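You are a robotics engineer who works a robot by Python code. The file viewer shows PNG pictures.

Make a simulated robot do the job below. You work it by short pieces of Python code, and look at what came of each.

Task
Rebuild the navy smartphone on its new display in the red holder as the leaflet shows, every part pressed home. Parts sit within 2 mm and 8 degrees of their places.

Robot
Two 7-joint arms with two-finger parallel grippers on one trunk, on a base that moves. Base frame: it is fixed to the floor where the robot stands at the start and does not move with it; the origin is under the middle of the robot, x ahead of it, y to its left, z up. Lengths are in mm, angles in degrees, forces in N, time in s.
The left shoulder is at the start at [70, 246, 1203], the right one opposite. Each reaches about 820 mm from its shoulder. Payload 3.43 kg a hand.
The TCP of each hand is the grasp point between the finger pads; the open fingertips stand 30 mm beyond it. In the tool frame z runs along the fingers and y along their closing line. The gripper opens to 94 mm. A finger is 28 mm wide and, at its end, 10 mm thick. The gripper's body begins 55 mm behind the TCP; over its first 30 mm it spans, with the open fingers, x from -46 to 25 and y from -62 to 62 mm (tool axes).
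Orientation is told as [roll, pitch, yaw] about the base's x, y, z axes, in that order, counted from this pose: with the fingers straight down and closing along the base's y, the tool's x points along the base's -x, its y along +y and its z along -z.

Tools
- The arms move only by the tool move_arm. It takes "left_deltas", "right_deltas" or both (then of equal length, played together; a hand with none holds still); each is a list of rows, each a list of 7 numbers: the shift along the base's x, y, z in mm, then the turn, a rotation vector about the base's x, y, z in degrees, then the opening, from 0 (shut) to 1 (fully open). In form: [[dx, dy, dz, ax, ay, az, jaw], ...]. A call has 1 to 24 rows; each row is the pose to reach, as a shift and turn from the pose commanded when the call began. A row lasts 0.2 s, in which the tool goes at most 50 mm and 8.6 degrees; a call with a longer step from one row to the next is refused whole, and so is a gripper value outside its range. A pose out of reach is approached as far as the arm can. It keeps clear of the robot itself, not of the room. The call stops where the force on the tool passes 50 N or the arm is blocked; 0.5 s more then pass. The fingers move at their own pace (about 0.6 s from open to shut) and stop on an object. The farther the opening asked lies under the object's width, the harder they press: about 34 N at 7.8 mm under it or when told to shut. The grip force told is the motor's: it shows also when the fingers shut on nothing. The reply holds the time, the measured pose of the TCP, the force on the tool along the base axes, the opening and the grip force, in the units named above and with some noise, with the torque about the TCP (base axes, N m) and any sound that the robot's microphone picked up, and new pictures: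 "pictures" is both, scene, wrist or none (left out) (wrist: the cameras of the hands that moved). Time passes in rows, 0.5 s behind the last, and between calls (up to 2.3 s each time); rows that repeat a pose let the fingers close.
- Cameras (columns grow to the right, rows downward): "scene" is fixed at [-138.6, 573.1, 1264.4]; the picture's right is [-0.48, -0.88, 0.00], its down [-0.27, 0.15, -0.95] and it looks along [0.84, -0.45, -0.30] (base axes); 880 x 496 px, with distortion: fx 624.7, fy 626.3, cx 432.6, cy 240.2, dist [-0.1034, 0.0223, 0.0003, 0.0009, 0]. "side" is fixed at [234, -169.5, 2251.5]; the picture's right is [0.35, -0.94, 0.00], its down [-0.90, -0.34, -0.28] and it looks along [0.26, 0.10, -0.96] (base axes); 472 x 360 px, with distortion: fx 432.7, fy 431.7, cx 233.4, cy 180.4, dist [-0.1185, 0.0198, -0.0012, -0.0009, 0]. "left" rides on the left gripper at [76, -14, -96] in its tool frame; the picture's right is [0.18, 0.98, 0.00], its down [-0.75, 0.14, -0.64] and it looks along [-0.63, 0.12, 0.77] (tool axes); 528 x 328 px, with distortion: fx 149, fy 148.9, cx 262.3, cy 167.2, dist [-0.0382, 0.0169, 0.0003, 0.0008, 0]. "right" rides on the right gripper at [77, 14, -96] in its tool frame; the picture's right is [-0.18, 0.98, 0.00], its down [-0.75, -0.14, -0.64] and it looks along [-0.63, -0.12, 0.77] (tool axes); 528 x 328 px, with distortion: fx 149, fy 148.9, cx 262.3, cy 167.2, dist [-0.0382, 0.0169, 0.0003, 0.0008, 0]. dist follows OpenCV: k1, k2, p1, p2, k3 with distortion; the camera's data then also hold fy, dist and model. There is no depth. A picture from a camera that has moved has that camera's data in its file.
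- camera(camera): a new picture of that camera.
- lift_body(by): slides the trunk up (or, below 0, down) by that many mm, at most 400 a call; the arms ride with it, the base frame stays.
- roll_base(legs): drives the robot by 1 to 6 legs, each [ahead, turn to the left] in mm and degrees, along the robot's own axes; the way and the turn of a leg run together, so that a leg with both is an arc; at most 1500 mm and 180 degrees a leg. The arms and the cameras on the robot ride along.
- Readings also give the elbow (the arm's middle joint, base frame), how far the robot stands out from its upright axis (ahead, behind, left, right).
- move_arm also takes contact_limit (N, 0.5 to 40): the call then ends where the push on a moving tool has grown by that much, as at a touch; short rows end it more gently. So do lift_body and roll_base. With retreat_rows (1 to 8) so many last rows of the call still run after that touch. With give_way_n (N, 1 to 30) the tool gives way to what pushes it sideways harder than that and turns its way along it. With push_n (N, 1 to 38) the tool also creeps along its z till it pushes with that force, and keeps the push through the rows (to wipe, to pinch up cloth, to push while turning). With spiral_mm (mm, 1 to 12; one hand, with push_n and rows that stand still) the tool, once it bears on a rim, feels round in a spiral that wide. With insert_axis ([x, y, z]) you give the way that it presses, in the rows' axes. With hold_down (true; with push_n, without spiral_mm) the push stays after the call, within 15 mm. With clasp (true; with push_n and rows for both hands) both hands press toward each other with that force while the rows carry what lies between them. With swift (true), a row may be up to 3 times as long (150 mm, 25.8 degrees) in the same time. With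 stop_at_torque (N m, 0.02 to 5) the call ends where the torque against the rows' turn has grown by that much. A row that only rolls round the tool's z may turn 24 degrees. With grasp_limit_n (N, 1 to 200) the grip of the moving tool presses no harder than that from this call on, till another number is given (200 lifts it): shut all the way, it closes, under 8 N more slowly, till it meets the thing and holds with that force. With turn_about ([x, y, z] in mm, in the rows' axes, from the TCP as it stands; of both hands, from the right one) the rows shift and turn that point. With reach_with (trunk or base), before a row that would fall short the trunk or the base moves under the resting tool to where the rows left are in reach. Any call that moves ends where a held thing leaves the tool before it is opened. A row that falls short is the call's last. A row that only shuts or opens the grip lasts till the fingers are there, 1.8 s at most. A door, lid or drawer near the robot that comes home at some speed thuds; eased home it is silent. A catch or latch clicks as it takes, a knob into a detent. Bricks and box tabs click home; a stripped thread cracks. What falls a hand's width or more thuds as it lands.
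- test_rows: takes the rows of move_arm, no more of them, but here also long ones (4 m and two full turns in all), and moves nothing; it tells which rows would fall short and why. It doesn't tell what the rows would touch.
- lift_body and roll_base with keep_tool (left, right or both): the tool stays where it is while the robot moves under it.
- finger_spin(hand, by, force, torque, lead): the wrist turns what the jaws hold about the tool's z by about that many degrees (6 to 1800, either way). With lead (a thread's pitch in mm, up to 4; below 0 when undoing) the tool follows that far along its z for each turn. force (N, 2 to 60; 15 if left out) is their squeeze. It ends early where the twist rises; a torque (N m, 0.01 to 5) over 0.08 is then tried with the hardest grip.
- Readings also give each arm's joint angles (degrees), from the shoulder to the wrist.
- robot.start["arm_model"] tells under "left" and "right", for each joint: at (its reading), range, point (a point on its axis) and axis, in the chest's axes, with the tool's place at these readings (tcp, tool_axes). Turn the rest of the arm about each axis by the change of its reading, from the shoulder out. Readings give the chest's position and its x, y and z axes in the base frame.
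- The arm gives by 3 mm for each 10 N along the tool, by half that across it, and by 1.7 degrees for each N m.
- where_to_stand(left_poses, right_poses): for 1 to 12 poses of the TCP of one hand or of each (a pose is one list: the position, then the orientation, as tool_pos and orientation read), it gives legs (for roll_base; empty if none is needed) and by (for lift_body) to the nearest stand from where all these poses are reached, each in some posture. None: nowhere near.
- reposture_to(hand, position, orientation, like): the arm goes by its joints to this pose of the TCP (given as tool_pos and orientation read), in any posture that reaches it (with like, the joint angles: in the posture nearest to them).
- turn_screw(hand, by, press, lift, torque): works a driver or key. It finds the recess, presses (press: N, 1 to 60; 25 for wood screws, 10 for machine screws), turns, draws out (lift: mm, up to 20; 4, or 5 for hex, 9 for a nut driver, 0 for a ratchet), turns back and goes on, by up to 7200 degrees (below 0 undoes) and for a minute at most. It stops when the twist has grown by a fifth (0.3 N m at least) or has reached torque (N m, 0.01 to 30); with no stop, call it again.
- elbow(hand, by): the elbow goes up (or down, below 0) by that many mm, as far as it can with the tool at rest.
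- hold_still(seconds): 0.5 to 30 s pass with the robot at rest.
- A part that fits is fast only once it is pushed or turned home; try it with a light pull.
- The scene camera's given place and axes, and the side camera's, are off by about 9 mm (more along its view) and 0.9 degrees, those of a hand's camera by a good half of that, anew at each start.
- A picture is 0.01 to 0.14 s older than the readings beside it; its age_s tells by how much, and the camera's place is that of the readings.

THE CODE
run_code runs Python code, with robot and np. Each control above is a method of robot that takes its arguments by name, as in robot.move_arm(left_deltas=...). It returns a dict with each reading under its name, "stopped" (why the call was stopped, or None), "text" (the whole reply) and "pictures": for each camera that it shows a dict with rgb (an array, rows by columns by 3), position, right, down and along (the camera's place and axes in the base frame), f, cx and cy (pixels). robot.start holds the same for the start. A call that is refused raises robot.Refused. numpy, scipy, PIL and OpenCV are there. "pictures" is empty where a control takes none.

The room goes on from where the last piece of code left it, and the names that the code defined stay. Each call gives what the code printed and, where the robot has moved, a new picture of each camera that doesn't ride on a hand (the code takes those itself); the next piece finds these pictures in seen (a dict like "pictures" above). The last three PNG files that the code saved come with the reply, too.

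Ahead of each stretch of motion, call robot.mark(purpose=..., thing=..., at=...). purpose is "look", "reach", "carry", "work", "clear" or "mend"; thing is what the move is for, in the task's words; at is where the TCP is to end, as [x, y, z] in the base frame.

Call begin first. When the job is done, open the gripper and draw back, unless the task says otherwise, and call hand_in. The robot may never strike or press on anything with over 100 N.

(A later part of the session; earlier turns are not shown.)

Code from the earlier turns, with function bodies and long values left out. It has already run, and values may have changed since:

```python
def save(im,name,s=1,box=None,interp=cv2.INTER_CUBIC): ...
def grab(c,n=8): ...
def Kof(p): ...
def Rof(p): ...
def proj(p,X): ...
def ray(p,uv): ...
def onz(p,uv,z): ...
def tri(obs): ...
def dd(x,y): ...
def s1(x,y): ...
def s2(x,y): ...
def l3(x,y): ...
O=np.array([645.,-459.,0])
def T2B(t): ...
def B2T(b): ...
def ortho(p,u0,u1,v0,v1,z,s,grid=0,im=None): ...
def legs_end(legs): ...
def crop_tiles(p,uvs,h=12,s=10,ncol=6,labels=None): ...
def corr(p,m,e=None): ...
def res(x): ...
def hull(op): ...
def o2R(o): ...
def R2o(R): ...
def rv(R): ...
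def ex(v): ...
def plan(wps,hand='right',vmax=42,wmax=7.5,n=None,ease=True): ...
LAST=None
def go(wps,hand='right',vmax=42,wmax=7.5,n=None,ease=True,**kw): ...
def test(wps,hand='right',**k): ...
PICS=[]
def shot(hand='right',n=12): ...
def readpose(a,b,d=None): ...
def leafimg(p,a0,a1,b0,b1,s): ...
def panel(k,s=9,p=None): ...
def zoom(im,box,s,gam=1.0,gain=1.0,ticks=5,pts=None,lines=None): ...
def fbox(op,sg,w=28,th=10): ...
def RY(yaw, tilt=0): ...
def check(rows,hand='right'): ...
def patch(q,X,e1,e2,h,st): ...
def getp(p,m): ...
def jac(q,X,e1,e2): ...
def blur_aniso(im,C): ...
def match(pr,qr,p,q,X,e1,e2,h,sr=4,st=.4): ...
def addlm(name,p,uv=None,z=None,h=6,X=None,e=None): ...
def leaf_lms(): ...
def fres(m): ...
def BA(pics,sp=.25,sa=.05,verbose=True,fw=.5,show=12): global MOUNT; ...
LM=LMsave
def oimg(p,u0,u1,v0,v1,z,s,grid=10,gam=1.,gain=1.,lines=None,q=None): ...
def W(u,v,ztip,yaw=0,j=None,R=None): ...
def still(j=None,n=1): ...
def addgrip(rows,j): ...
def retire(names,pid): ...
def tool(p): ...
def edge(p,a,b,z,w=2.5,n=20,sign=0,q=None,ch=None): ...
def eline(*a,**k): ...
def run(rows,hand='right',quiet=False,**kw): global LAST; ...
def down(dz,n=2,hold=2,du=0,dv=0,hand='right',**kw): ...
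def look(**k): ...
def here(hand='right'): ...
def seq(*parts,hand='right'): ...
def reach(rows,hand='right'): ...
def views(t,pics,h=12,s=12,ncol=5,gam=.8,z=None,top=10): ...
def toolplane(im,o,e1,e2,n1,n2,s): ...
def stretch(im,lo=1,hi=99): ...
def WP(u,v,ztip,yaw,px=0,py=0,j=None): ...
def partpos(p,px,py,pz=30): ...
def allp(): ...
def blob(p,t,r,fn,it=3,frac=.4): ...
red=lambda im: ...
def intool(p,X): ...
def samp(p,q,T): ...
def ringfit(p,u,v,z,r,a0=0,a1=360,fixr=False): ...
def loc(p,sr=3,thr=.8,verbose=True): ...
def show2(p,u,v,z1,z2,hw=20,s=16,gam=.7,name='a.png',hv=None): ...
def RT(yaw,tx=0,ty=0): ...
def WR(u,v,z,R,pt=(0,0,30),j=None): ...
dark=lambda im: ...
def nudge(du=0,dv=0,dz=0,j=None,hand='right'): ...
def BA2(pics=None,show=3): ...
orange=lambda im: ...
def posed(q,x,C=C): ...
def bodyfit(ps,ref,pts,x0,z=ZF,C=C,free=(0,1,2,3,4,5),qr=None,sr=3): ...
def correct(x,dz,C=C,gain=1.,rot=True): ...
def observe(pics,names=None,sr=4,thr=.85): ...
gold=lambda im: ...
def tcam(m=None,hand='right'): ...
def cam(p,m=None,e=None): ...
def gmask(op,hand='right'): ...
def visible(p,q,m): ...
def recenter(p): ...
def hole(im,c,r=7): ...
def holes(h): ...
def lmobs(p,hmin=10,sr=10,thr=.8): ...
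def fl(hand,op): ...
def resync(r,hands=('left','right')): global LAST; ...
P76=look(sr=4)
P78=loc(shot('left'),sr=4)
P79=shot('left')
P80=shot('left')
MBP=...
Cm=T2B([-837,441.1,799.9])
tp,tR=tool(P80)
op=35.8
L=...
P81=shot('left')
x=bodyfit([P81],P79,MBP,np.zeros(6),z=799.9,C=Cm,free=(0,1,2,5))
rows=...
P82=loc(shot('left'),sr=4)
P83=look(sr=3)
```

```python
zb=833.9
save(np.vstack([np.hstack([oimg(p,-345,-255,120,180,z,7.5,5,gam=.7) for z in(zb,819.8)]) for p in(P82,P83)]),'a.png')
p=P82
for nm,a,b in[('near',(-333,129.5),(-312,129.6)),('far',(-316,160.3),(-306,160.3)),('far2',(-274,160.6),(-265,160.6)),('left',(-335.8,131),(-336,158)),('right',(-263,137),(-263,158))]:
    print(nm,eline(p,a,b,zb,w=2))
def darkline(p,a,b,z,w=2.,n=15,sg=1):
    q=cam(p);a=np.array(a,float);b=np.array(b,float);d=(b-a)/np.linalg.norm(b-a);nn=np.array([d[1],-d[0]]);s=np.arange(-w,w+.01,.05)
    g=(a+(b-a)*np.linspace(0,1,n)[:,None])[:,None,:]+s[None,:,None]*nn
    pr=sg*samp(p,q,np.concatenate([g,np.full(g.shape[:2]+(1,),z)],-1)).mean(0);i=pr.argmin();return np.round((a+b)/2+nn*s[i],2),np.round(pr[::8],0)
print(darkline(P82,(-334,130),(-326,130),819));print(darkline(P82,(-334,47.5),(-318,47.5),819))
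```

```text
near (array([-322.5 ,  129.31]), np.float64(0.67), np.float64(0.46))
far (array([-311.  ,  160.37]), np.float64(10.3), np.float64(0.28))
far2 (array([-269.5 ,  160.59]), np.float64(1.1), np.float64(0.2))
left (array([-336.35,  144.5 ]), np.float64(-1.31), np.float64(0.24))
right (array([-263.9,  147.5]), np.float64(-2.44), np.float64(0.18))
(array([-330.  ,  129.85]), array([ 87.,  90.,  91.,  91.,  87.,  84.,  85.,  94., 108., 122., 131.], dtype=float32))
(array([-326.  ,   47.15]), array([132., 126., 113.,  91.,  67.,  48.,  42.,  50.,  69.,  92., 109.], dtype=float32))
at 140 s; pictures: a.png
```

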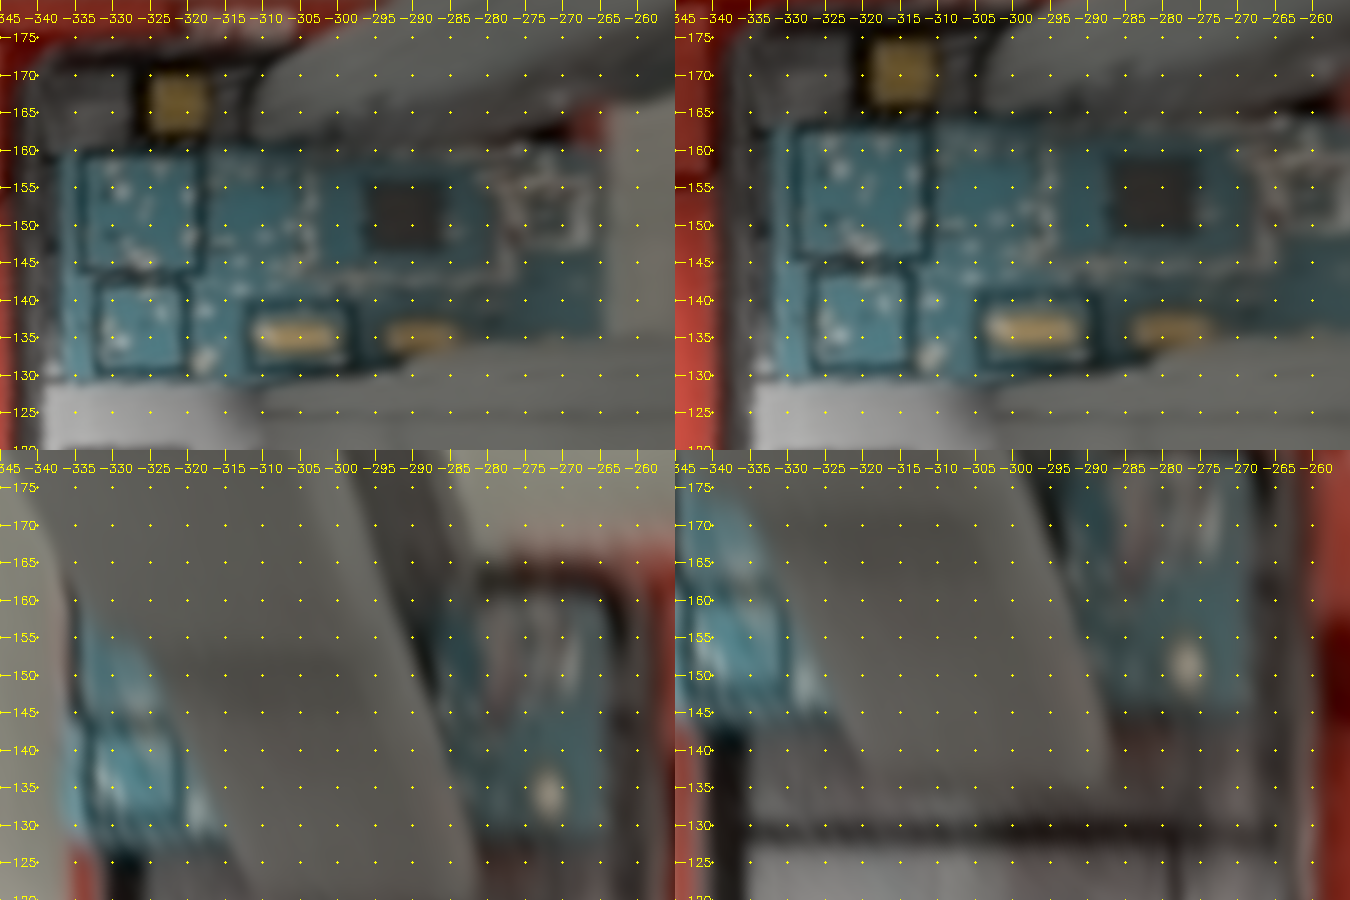

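```python
go([nudge(.15,1.8,-6.3,hand='left')],'left',n=2)
P84=loc(shot('left'),sr=3);p=P84;zb=partpos(p,0,0)[2]+1.2
for nm,a,b in[('near',(-333,131.2),(-312,131.3)),('far2',(-274,162.3),(-265,162.3)),('left',(-336.2,133),(-336.4,160)),('right',(-263.7,139),(-263.7,160))]:
    print(nm,eline(p,a,b,zb,w=1.5))
P85=look(sr=3)
save(np.vstack([np.hstack([oimg(p,-345,-255,120,180,z,7.5,5,gam=.7) for z in(zb,819.8)]) for p in(P84,P85)]),'a.png')
```

```text
t141.2 tip [-296.21  147.68  827.5 ] err [ 0.14 -0.56 -0.2 ] rot [0.1  0.35 0.  ] F [-0.06 -0.19  0.  ] Tq [-0.02 -0.    0.02] op 30.3 gf 13.4 stop None []
pic 84 n 28 tip [-296.16  147.76  826.41] vs cmd [ 0.12 -0.32 -1.29] yaw -89.71 res 0.09
near (array([-322.5,  131. ]), np.float64(-2.46), np.float64(0.3))
far2 (array([-269.5 ,  163.31]), np.float64(1.2), np.float64(0.05))
left (array([-336.61,  146.5 ]), np.float64(-1.68), np.float64(0.2))
right (array([-263.01,  149.5 ]), np.float64(4.92), np.float64(0.52))
pic 85 n 9 tip [-170.31   11.6   866.04] vs cmd [-0.31 -0.18  0.84] yaw -19.95 res 0.09
at 141 s; pictures: scene, side, a.png
```

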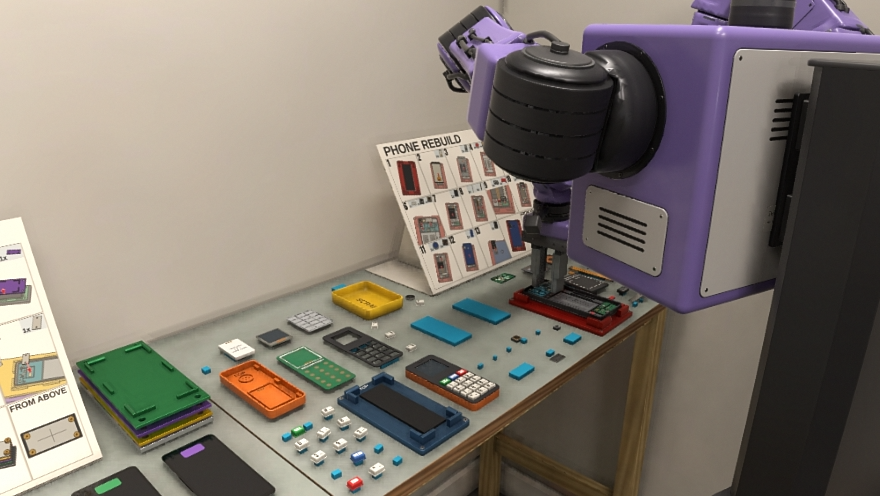

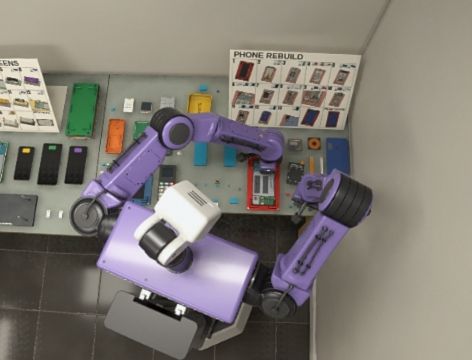

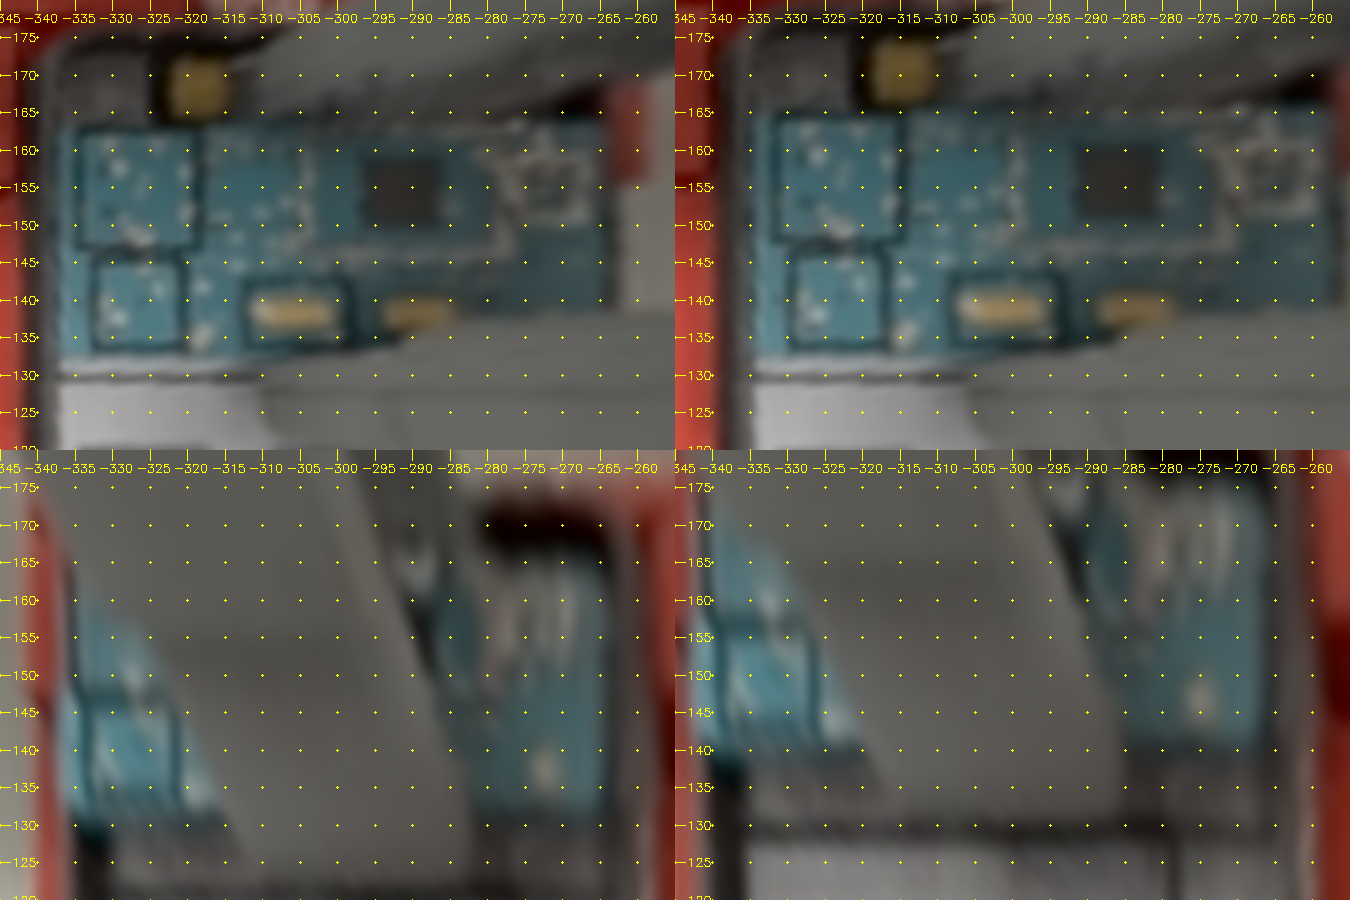

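```python
go([nudge(.6,-1.0,-1.0,hand='left'),nudge(.6,-1.3,-4,hand='left')],'left',n=2)
P86=loc(shot('left'),sr=3);p=P86;zb=partpos(p,0,0)[2]+1.2
print('board centre',partpos(p,0,0)[:2]+[-4.36,.28])
save(np.vstack([np.hstack([oimg(p,-345,-255,120,180,z,7.5,5,gam=.7) for z in(zb,819.8)]) for p in(P86,)]),'a.png')
```

```text
t141.9 tip [-296.42  145.75  822.8 ] err [-0.66 -1.19 -0.9 ] rot [0.1  0.35 0.  ] F [ 0.35  0.1  -0.2 ] Tq [ 0.04 -0.05  0.  ] op 30.3 gf 13.2 stop None []
pic 86 n 26 tip [-295.5   146.54  823.09] vs cmd [ 0.19 -0.25 -0.61] yaw -89.73 res 0.08
board centre [-299.86  146.82]
at 142 s; pictures: scene, side, a.png
```

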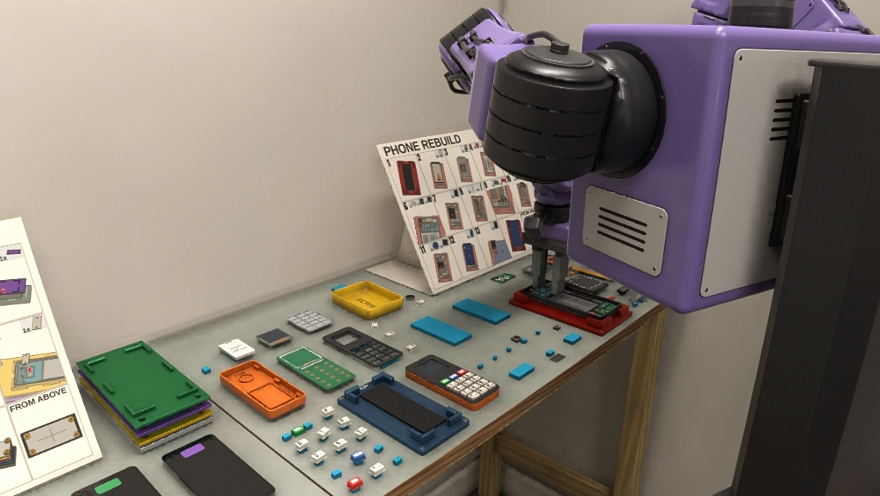

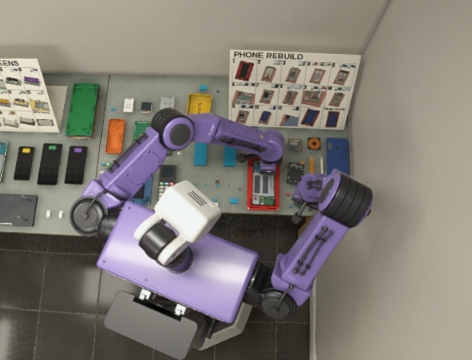

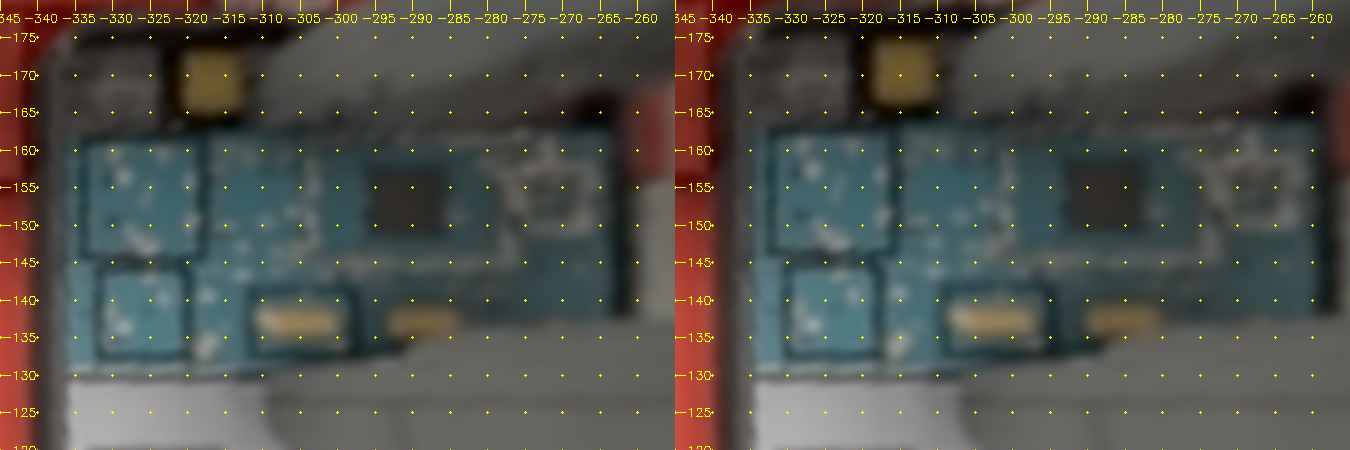

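```python
down(3.7,n=2,hold=2,dv=-.25,hand='left')
P87=loc(shot('left'),sr=3);p=P87;zb=partpos(p,0,0)[2]+1.2
print('board centre',partpos(p,0,0)[:2]+[-4.36,.28])
save(oimg(p,-345,-255,120,180,zb,14,5,gam=.7),'a.png')
```

```text
t142.7 tip [-294.41  147.25  821.4 ] err [1.35 0.4  1.4 ] rot [ 0.19  0.06 -0.  ] F [-0.97  0.63  3.96] Tq [0.12 0.04 0.05] op 30.3 gf 13.5 stop None []
pic 87 n 26 tip [-295.31  146.42  820.88] vs cmd [ 0.4  -0.26  0.88] yaw -89.67 res 0.08
board centre [-299.67  146.7 ]
at 143 s; pictures: scene, side, a.png
```

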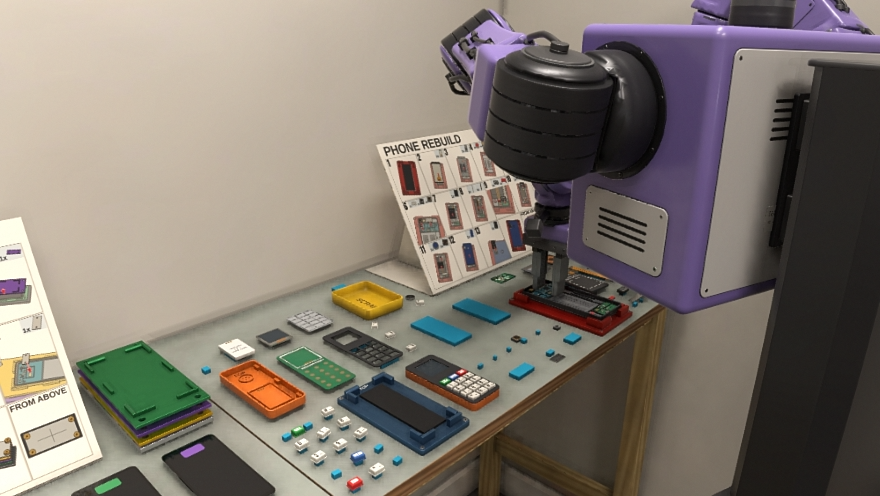

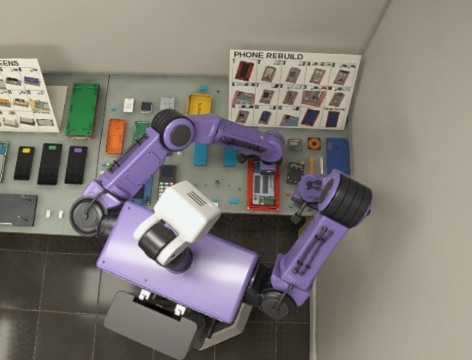

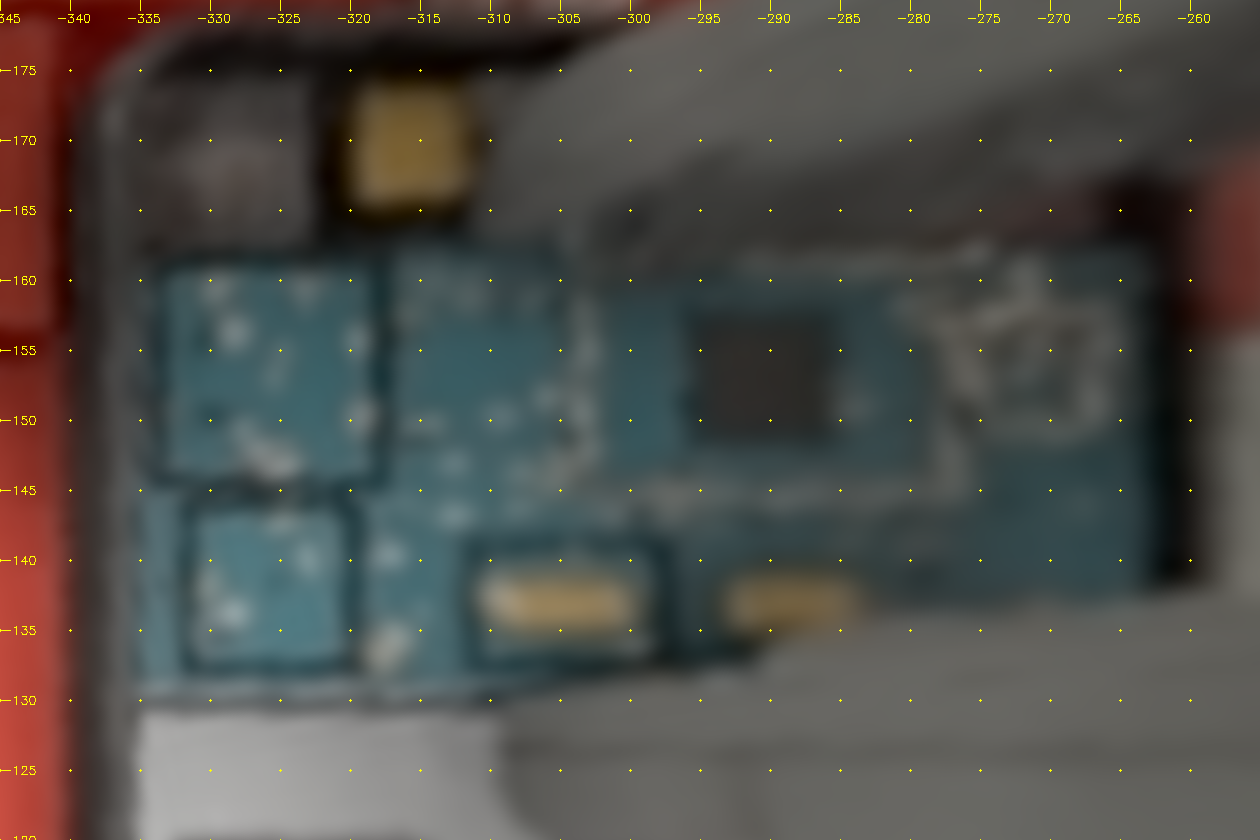

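```python
robot.mark(purpose='carry',thing='main board',at=[float(x) for x in T2B([-296,146.5,850])])
rows=seq(([nudge(-.2,-.1,.9,hand='left')],dict(n=1)),('grip',34.5),('hold',1),([nudge(-.2,-.1,10,34.5,hand='left')],dict(n=2)),hand='left')
run(rows,'left')
P88=loc(shot('left'),sr=3);P89=look(sr=3)
save(np.vstack([oimg(p,-345,-255,120,180,818.6,12,5,gam=.7) for p in(P88,P89)]),'a.png')
```

```text
t144.4 tip [-295.63  145.86  828.9 ] err [ 0.17 -0.84 -1.1 ] rot [-0.13  0.06  0.1 ] F [ 0.41 -0.03 -1.  ] Tq [ 0.02  0.02 -0.01] op 34.3 gf 0.0 stop None []
pic 88 n 29 tip [-295.33  146.11  828.48] vs cmd [ 0.45 -0.46 -1.52] yaw -89.69 res 0.07
pic 89 n 10 tip [-170.81   11.44  865.73] vs cmd [-0.8  -0.38  0.53] yaw -20.00 res 0.12
at 144 s; pictures: scene, side, a.png
```

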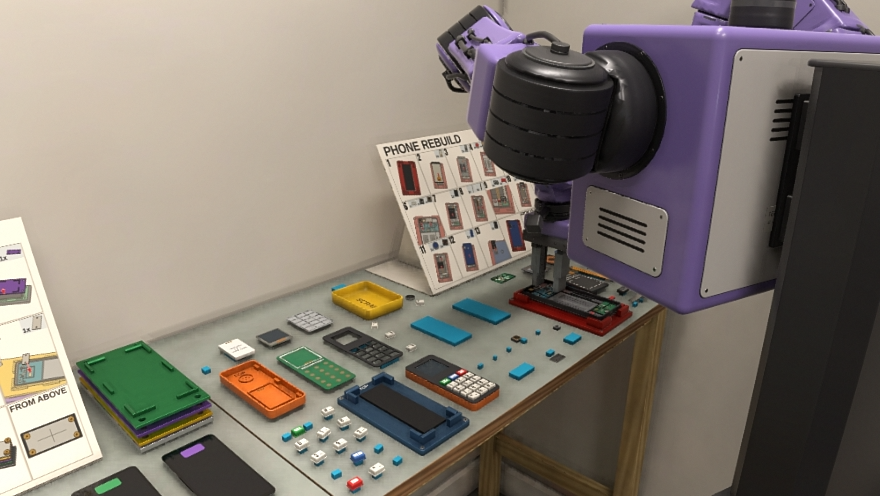

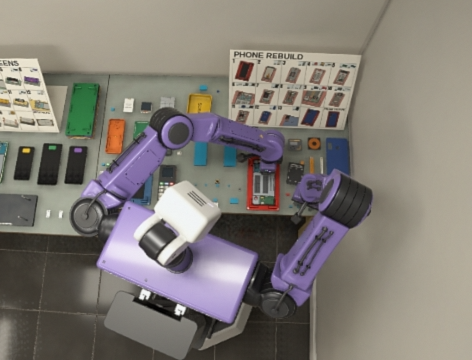

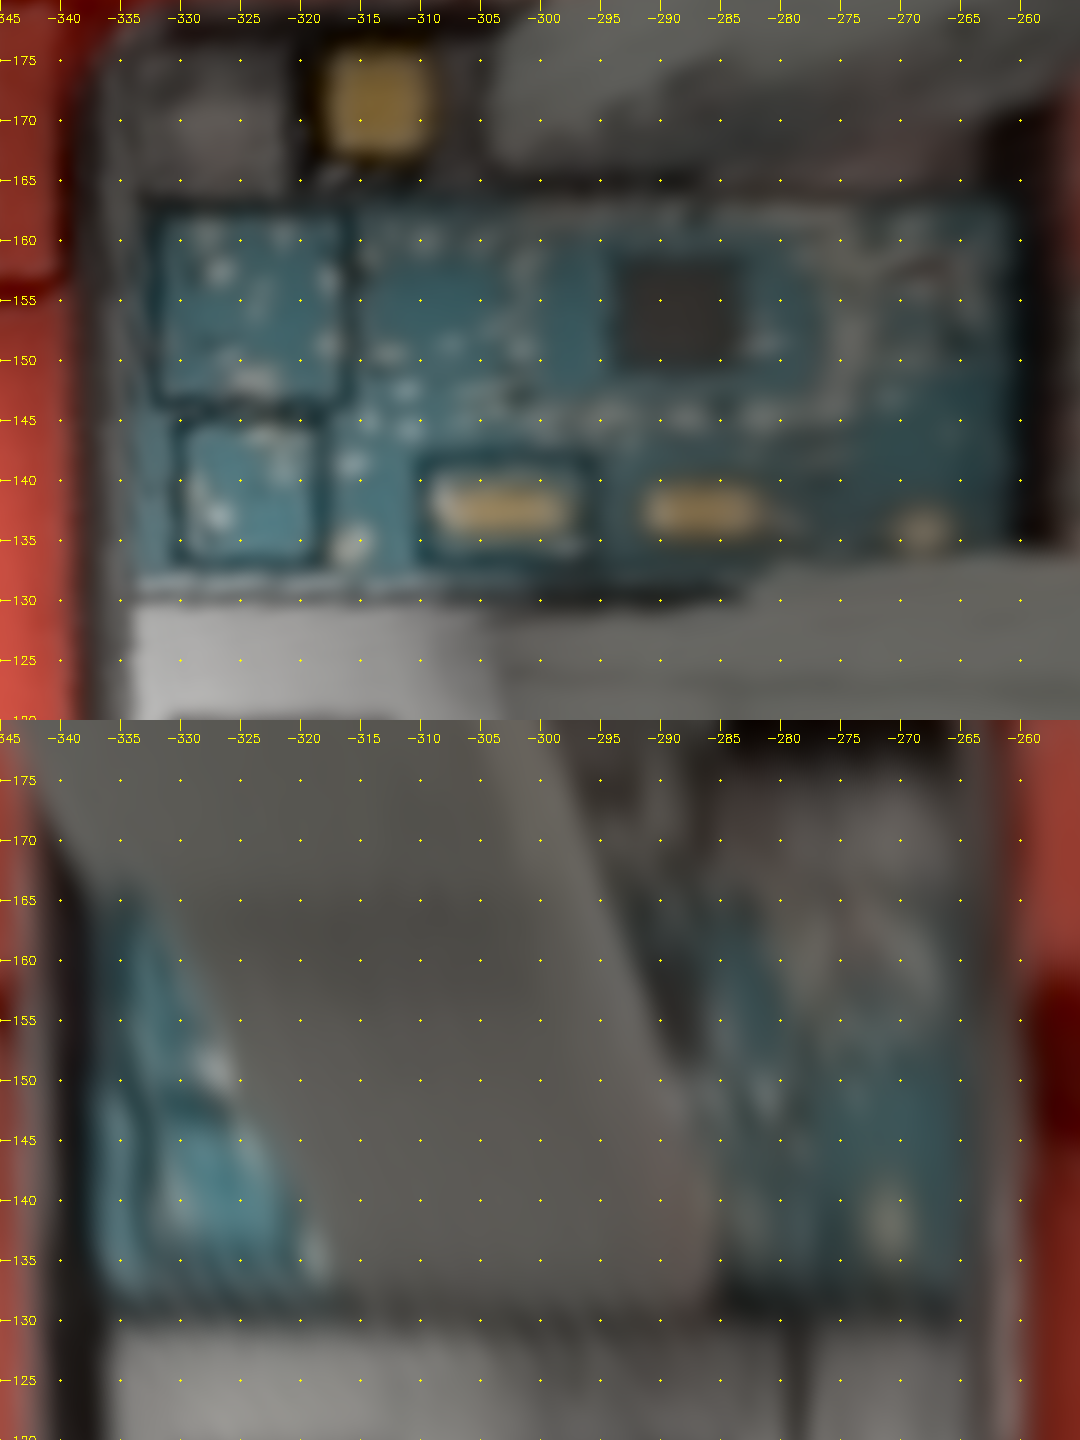

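```python
zb=partpos(P87,0,0)[2]
Cb=T2B([-299.67,146.7,zb])
MB2=[(-326,153.5,1.5,5),(-326,138,1.5,4),(-290.4,153,2,5),(-305,137,2,3),(-313,145,1,4),(-318,146,1.5,4),(-303,150,1.5,4),(-277,150,1.5,4),(-271,153,1.5,4),(-318,136,1.2,3),(-296,143,1.5,4),(-284,144,1.5,4),(-327,146,1.2,4),(-311,153,1,4)]
x=bodyfit([P88],P87,MB2,np.r_[0,0,-2,0,0,0],z=zb,C=Cb)
x=bodyfit([P88],P87,MB2,np.r_[0,0,-2,0,0,0],z=zb,C=Cb,free=(0,1,2,5))
for p in(P82,P84,P86,P87,P88): print(p['id'],p['used'])
for p in(P83,P85,P89): print(p['id'],p['used'])
lum=lambda im:im[...,0]
for p,t in((P88,[-268,135.8,818.6]),(P89,[-271,138.3,818.6])): p['dot']=blob(p,t,3.5,lum)
X,rs=tri([(cam(p),p['dot']) for p in(P88,P89)]);print('dot',B2T(X),rs)
d79=blob(P79,[-807.8,428.3,800.6],3.5,lum);d78=blob(P78,[-808,429.8,801],3.5,lum);d80=blob(P80,[-807.8,428.1,801],3.5,lum)
P85['dot']=blob(P85,[-272,137.5,827.6],3.5,lum);P83['dot']=blob(P83,[-271.7,134.2,833.9],3.5,lum)
for pl,pr in((P82,P83),(P84,P85)):
    X,rs=tri([(cam(pl),d80),(cam(pr),pr['dot'])]);print('held dot',B2T(X),'tip',partpos(pl,0,0),rs)
save(np.vstack([zoom(P88['rgb'],(225,105,315,185),10,.7),zoom(P89['rgb'],(340,135,430,195),10,.7)]),'a.png')
```

```text
body n 11 shift [ 0.12  0.25 -0.47] rot [-0.51  1.13 -0.79] res 0.09
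body n 11 shift [ 0.82  0.43 -1.57] rot [ 0.    0.   -0.81] res 0.10
82 ['lf9_212_152', 'lf8_167_77', 'lf8_200_150', 'lf8_181_114', 'lf8_141_89', 'lf11_41_28', 'lf12_137_82', 'lf12_136_64', 'lf12_143_81', 'lf12_121_59', 'lf13_164_83', 'lf13_217_82', 'lf13_136_80', 'lf13_105_70', 'lf13_170_110', 'lf13_204_53', 'lf13_195_41', 'lf13_121_102', 'lf13_191_56', 'lf13_180_119', 'screwTL', 'oldb', 'cam2', 'FtA', 'FtB', 'hsc', 'FtAt', 'hsc2', 'hscT', 'cam2b']
84 ['lf8_167_77', 'lf8_200_150', 'lf8_181_114', 'lf8_141_89', 'lf11_41_28', 'lf12_137_82', 'lf12_136_64', 'lf12_143_81', 'lf12_121_59', 'lf13_164_83', 'lf13_217_82', 'lf13_136_80', 'lf13_105_70', 'lf13_170_110', 'lf13_204_53', 'lf13_195_41', 'lf13_121_102', 'lf13_191_56', 'lf13_180_119', 'screwTL', 'oldb', 'cam2', 'FtA', 'FtB', 'hsc', 'hsc2', 'hscT', 'cam2b']
86 ['lf8_167_77', 'lf8_181_114', 'lf8_141_89', 'lf12_137_82', 'lf12_136_64', 'lf12_143_81', 'lf12_121_59', 'lf13_164_83', 'lf13_217_82', 'lf13_136_80', 'lf13_105_70', 'lf13_170_110', 'lf13_204_53', 'lf13_195_41', 'lf13_121_102', 'lf13_191_56', 'lf13_180_119', 'screwTL', 'oldb', 'cam2', 'FtA', 'FtB', 'hsc', 'hsc2', 'hscT', 'cam2b']
87 ['lf8_167_77', 'lf8_181_114', 'lf8_141_89', 'lf12_137_82', 'lf12_136_64', 'lf12_143_81', 'lf12_121_59', 'lf13_164_83', 'lf13_217_82', 'lf13_136_80', 'lf13_105_70', 'lf13_170_110', 'lf13_204_53', 'lf13_195_41', 'lf13_121_102', 'lf13_191_56', 'lf13_180_119', 'screwTL', 'oldb', 'cam2', 'FtA', 'FtB', 'hsc', 'hsc2', 'hscT', 'cam2b']
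88 ['lf9_212_152', 'lf8_167_77', 'lf8_200_150', 'lf8_181_114', 'lf8_141_89', 'lf11_41_28', 'lf12_137_82', 'lf12_136_64', 'lf12_143_81', 'lf12_121_59', 'lf13_164_83', 'lf13_217_82', 'lf13_136_80', 'lf13_105_70', 'lf13_170_110', 'lf13_204_53', 'lf13_195_41', 'lf13_121_102', 'lf13_191_56', 'lf13_180_119', 'screwTL', 'oldb', 'cam2', 'FtB', 'hsc', 'FtAt', 'hsc2', 'hscT', 'cam2b']
83 ['lf7_126_147', 'cam2', 'brk', 'blk1', 'FtT', 'hsc', 'FtAt', 'FtBt', 'hsc2', 'cam2b']
85 ['lf7_126_147', 'cam2', 'brk', 'blk1', 'FtT', 'hsc', 'FtAt', 'hsc2', 'cam2b']
89 ['lf7_126_147', 'cam2', 'brk', 'blk1', 'FtT', 'hsc', 'FtAt', 'FtBt', 'hsc2', 'cam2b']
dot [-270.05  133.76  821.88] [array([0.2, 0.4]), array([ 0.1, -0.3])]
held dot [-271.35  133.51  834.61] tip [-295.74  144.62  832.69] [array([-0.1, -0.2]), array([-0. ,  0.2])]
held dot [-271.74  136.67  828.34] tip [-296.16  147.76  826.41] [array([-0.1, -0.2]), array([-0. ,  0.1])]
at 144 s; pictures: a.png
```

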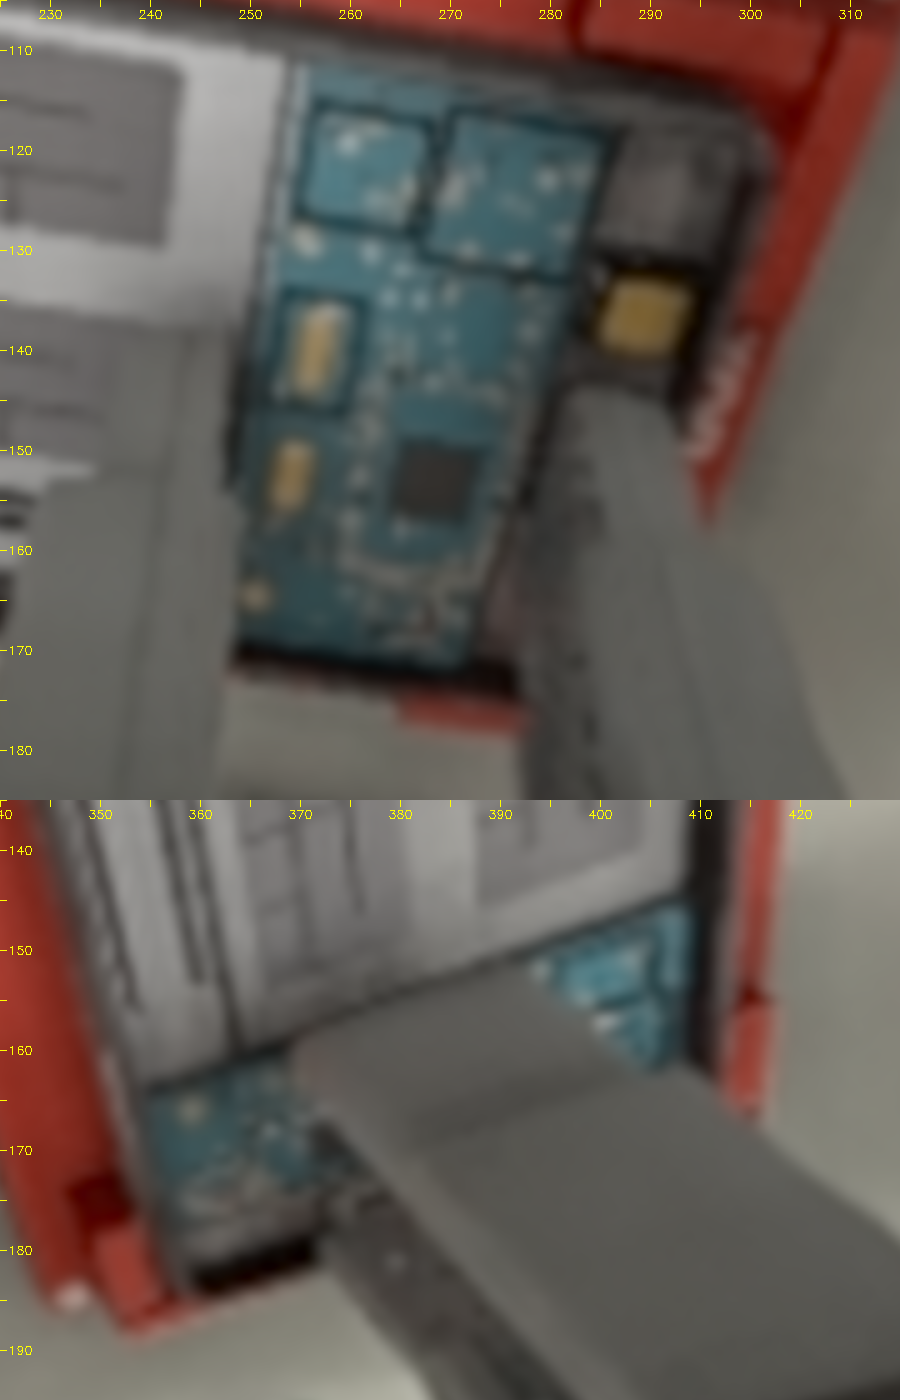

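```python
retire(['Fpink','Fhole','Fslot'],81)
new={'sCon':(-303.5,40.7,820,4),'sDot':(-269.6,41.3,819.5,4),'sUsb':(-302.8,21,821.3,4),'mot':(-325.2,38,820.6,5),'sFen':(-286.5,40.5,819.5,4),'fcT':(-315.8,169.6,821.7,5),'FtAb2':(-321.5,64,817.7,5),'FtBb2':(-293.5,64,817.7,5),'railB':(-270,68,819.5,5),'railT':(-270,112,819.5,5),'scrBR':(-246.5,5.5,808.3,5),'lensA':(-42,39,803,7),'lensB':(-37,27,803,6),'blk5':(-88,28,805,5),'brkL':(-193.5,29,805.5,4),'flexE':(-128,100,807,6),'coaxE':(-92,103,807,5)}
for n,(u,v,z,h) in new.items():
    addlm(n,P76,X=T2B([u,v,z]),h=h);LM[n]['t0']=74 if n[0]=='s' and n!='scrBR' else (60 if n in('mot','fcT') else 22 if n[0] in 'Fr' else 0)
recent=[p for p in PICS if p['id']>=56 and p['id'] not in(78,79,80,81)]
observe(allp(),list(new),sr=3,thr=.82)
for n in LM:
    if n.startswith('lf') or n in('oldb','key4','dblk'):
        for p in(P83,P85,P89): LM[n]['obs'].pop(id(p),None)
for p in(P78,P79,P80,P81): p['skip']=1
BA2(show=15)
print({n:(np.round(B2T(LM[n]['X']),1).tolist(),len(LM[n]['obs'])) for n in new})
```

```text
BA 71 19 med 0.11 [ 0.31  0.05 -0.16] [-0.05 -0.03 -0.  ] [-288.6    35.31  823.72]
 BA 72 15 med 0.12 [-0.11  0.41  1.53] [ 0.01 -0.02 -0.05] [-288.1    41.64  821.48]
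 BA 73 15 med 0.15 [0.15 0.12 0.85] [-0.03 -0.01 -0.04] [-288.02   41.68  821.29]
 BA 74 29 med 0.07 [-0.57  0.41  0.21] [ 0.02 -0.02 -0.02] [-291.4    96.15  865.35]
 BA 75 0 med -1.00 [0. 0. 0.] [0. 0. 0.] [-605.45  293.19 1109.04]
 BA 76 62 med 0.05 [-0.23 -0.    0.45] [ 0.02  0.   -0.03] [-169.96   11.78  865.56]
 BA 77 75 med 0.05 [-0.82 -0.25 -0.23] [0.01 0.11 0.04] [-605.49  293.51 1108.79]
 BA 82 36 med 0.04 [ 1.32 -0.16  0.07] [0.02 0.09 0.01] [-295.64  144.67  832.32]
 BA 83 16 med 0.07 [-0.2   0.09  0.32] [-0.01  0.03 -0.  ] [-169.99   11.82  865.58]
 BA 84 32 med 0.03 [ 0.6  -0.31 -1.32] [-0.07  0.05 -0.01] [-296.1   147.81  826.08]
 BA 85 16 med 0.07 [-0.1   0.15  0.38] [-0.01  0.01 -0.01] [-169.92   11.83  865.62]
 BA 86 31 med 0.04 [ 1.32 -0.11 -0.76] [-0.04  0.09  0.07] [-295.42  146.55  822.66]
 BA 87 30 med 0.03 [ 0.46 -0.57 -0.39] [-0.    0.1   0.06] [-295.2   146.41  820.42]
 BA 88 33 med 0.05 [ 0.43 -0.47 -1.3 ] [-0.02  0.11 -0.1 ] [-295.46  146.01  828.44]
 BA 89 16 med 0.11 [-0.34  0.06  0.33] [-0.02  0.   -0.01] [-170.19   11.7   865.67]
{'sCon': ([-303.5, 40.7, 820.0], 1), 'sDot': ([-269.4, 41.3, 819.5], 10), 'sUsb': ([-302.2, 20.7, 822.2], 10), 'mot': ([-324.9, 37.9, 820.8], 4), 'sFen': ([-286.7, 40.8, 819.2], 5), 'fcT': ([-315.7, 169.4, 822.1], 3), 'FtAb2': ([-321.2, 63.7, 818.3], 6), 'FtBb2': ([-293.4, 64.1, 818.0], 37), 'railB': ([-270.4, 68.8, 819.3], 10), 'railT': ([-270.3, 111.5, 819.2], 17), 'scrBR': ([-246.5, 5.7, 808.3], 7), 'lensA': ([-42.2, 39.7, 802.3], 12), 'lensB': ([-36.9, 28.0, 802.2], 11), 'blk5': ([-87.9, 28.7, 805.0], 7), 'brkL': ([-193.9, 29.5, 805.4], 23), 'flexE': ([-128.4, 100.2, 807.0], 27), 'coaxE': ([-93.4, 101.8, 808.1], 40)}
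at 144 s; pictures: none, as the robot has not moved
```

```python
zb=partpos(P87,0,0)[2];Cb=T2B([-299.67,146.7,zb])
x=bodyfit([P88],P87,MB2,np.r_[0,0,-2,0,0,0],z=zb,C=Cb)
x=bodyfit([P88],P87,MB2,np.r_[0,0,-2,0,0,0],z=zb,C=Cb,free=(0,1,2,5))
X,rs=tri([(cam(p),p['dot']) for p in(P88,P89)]);print('dot',B2T(X),rs)
for pl,pr in((P82,P83),(P84,P85)):
    X,rs=tri([(cam(pl),d80),(cam(pr),pr['dot'])]);print('held dot',B2T(X),'tip',partpos(pl,0,0),rs)
print('dot at P87',B2T(tool(P87)[0]+tool(P87)[1]@intool(P84,X)))
# small camera pocket centre in both views
save(np.vstack([np.hstack([oimg(p,-340,-305,125,150,z,10,5,gam=.7) for z in(819.5,820.5,821.5,822.5)]) for p in(P88,P89)]),'a.png')
save(np.vstack([oimg(p,-340,-260,125,170,821,16,5,gam=.7) for p in(P87,P88)]),'b.png')
```

```text
body n 10 shift [-0.23  0.22 -0.15] rot [-0.13  1.9  -0.71] res 0.09
body n 10 shift [ 0.83  0.48 -1.76] rot [ 0.    0.   -0.79] res 0.08
dot [-270.01  133.77  821.75] [array([0.3, 0.5]), array([ 0.1, -0.4])]
held dot [-271.34  133.64  834.45] tip [-295.64  144.67  832.32] [array([-0.1, -0.1]), array([-0. ,  0.1])]
held dot [-271.76  136.78  828.14] tip [-296.1   147.81  826.08] [array([-0.1, -0.1]), array([-0. ,  0.1])]
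dot at P87 [-270.86  135.4   822.4 ]
at 144 s; pictures: a.png, b.png
```

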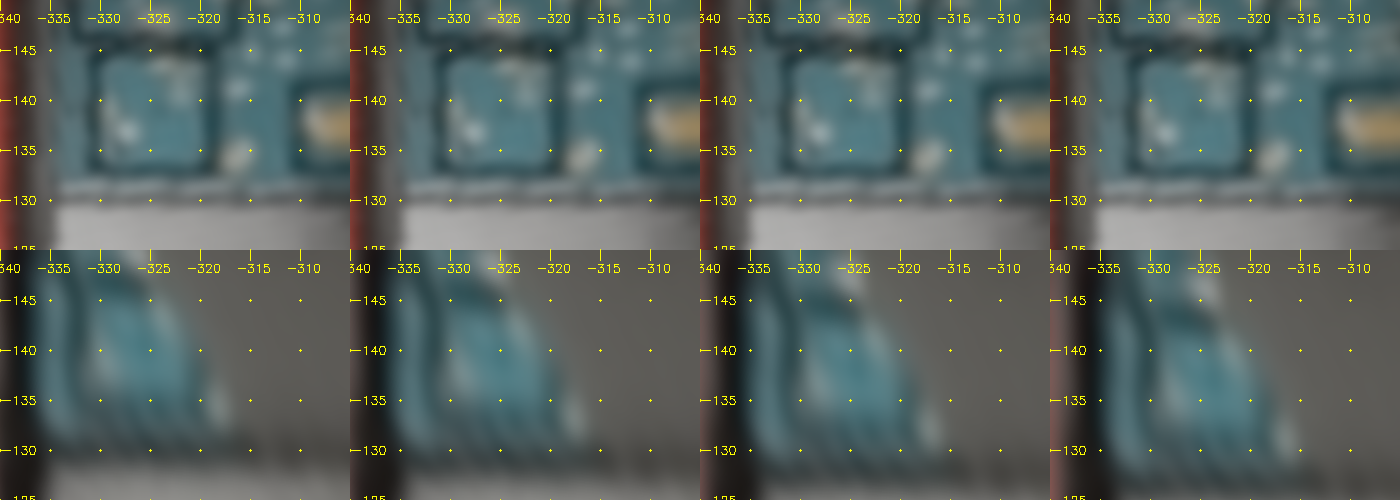

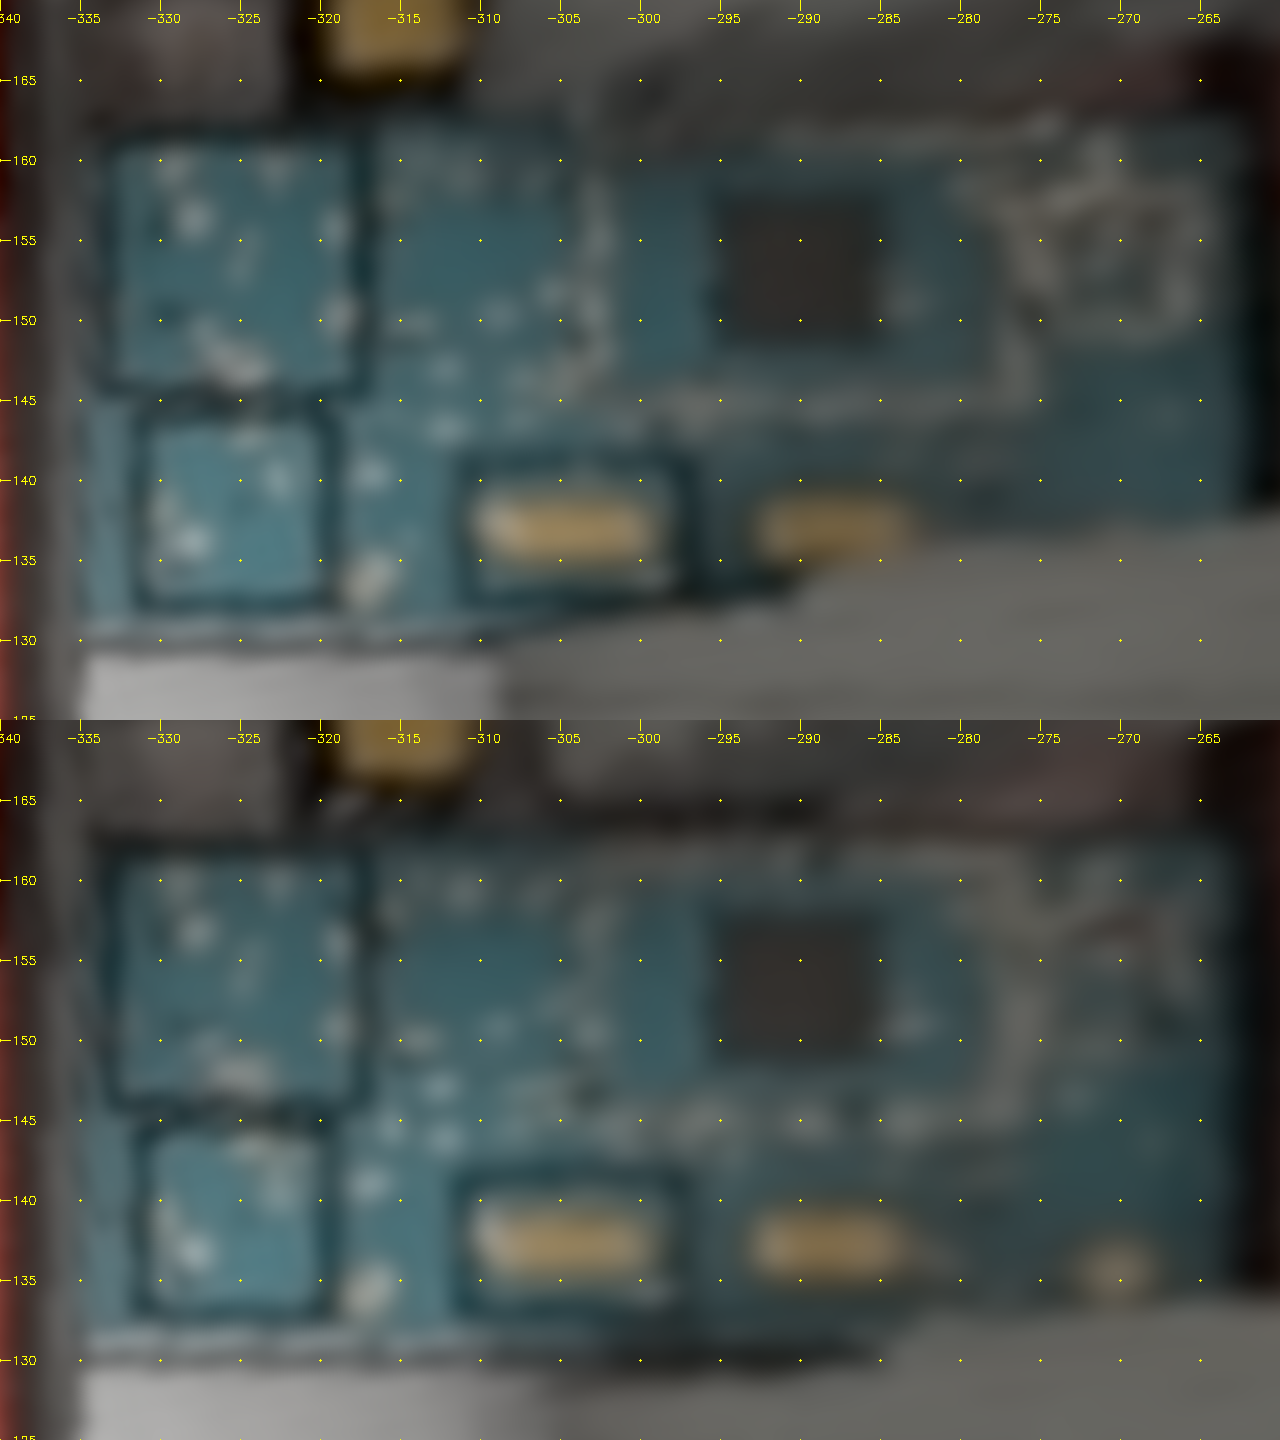

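```python
robot.mark(purpose='work',thing='main board',at=[float(x) for x in T2B([-299.9,146.6,850])])
rows=seq(([nudge(-4.3,.4,-1.5,4,hand='left')],dict(n=3)),([nudge(-4.3,.4,-8.2,4,hand='left')],dict(n=2)),('hold',2),hand='left')
run(rows,'left')
P90=loc(shot('left'),sr=3);P91=look(sr=3)
def mbfit(p):
    zb=partpos(P87,0,0)[2];return bodyfit([p],P87,MB2,np.r_[.8,.4,-2,0,0,-.5],z=zb,C=Cb,free=(0,1,2,5))
save(np.vstack([oimg(p,-345,-255,120,180,820.2,12,5,gam=.7) for p in(P90,P91)]),'a.png')
```

```text
t146.8 tip [-298.68  147.17  821.7 ] err [ 1.42  0.07 -0.1 ] rot [-0.13  0.06  0.1 ] F [-0.09  0.12  2.12] Tq [-0.03  0.02 -0.02] op 4.7 gf 0.1 stop None []
pic 90 n 31 tip [-299.54  146.14  821.6 ] vs cmd [ 0.54 -0.91 -0.2 ] yaw -89.63 res 0.07
pic 91 n 18 tip [-170.54   11.3   865.62] vs cmd [-0.54 -0.55  0.42] yaw -19.94 res 0.15
at 147 s; pictures: scene, side, a.png
```

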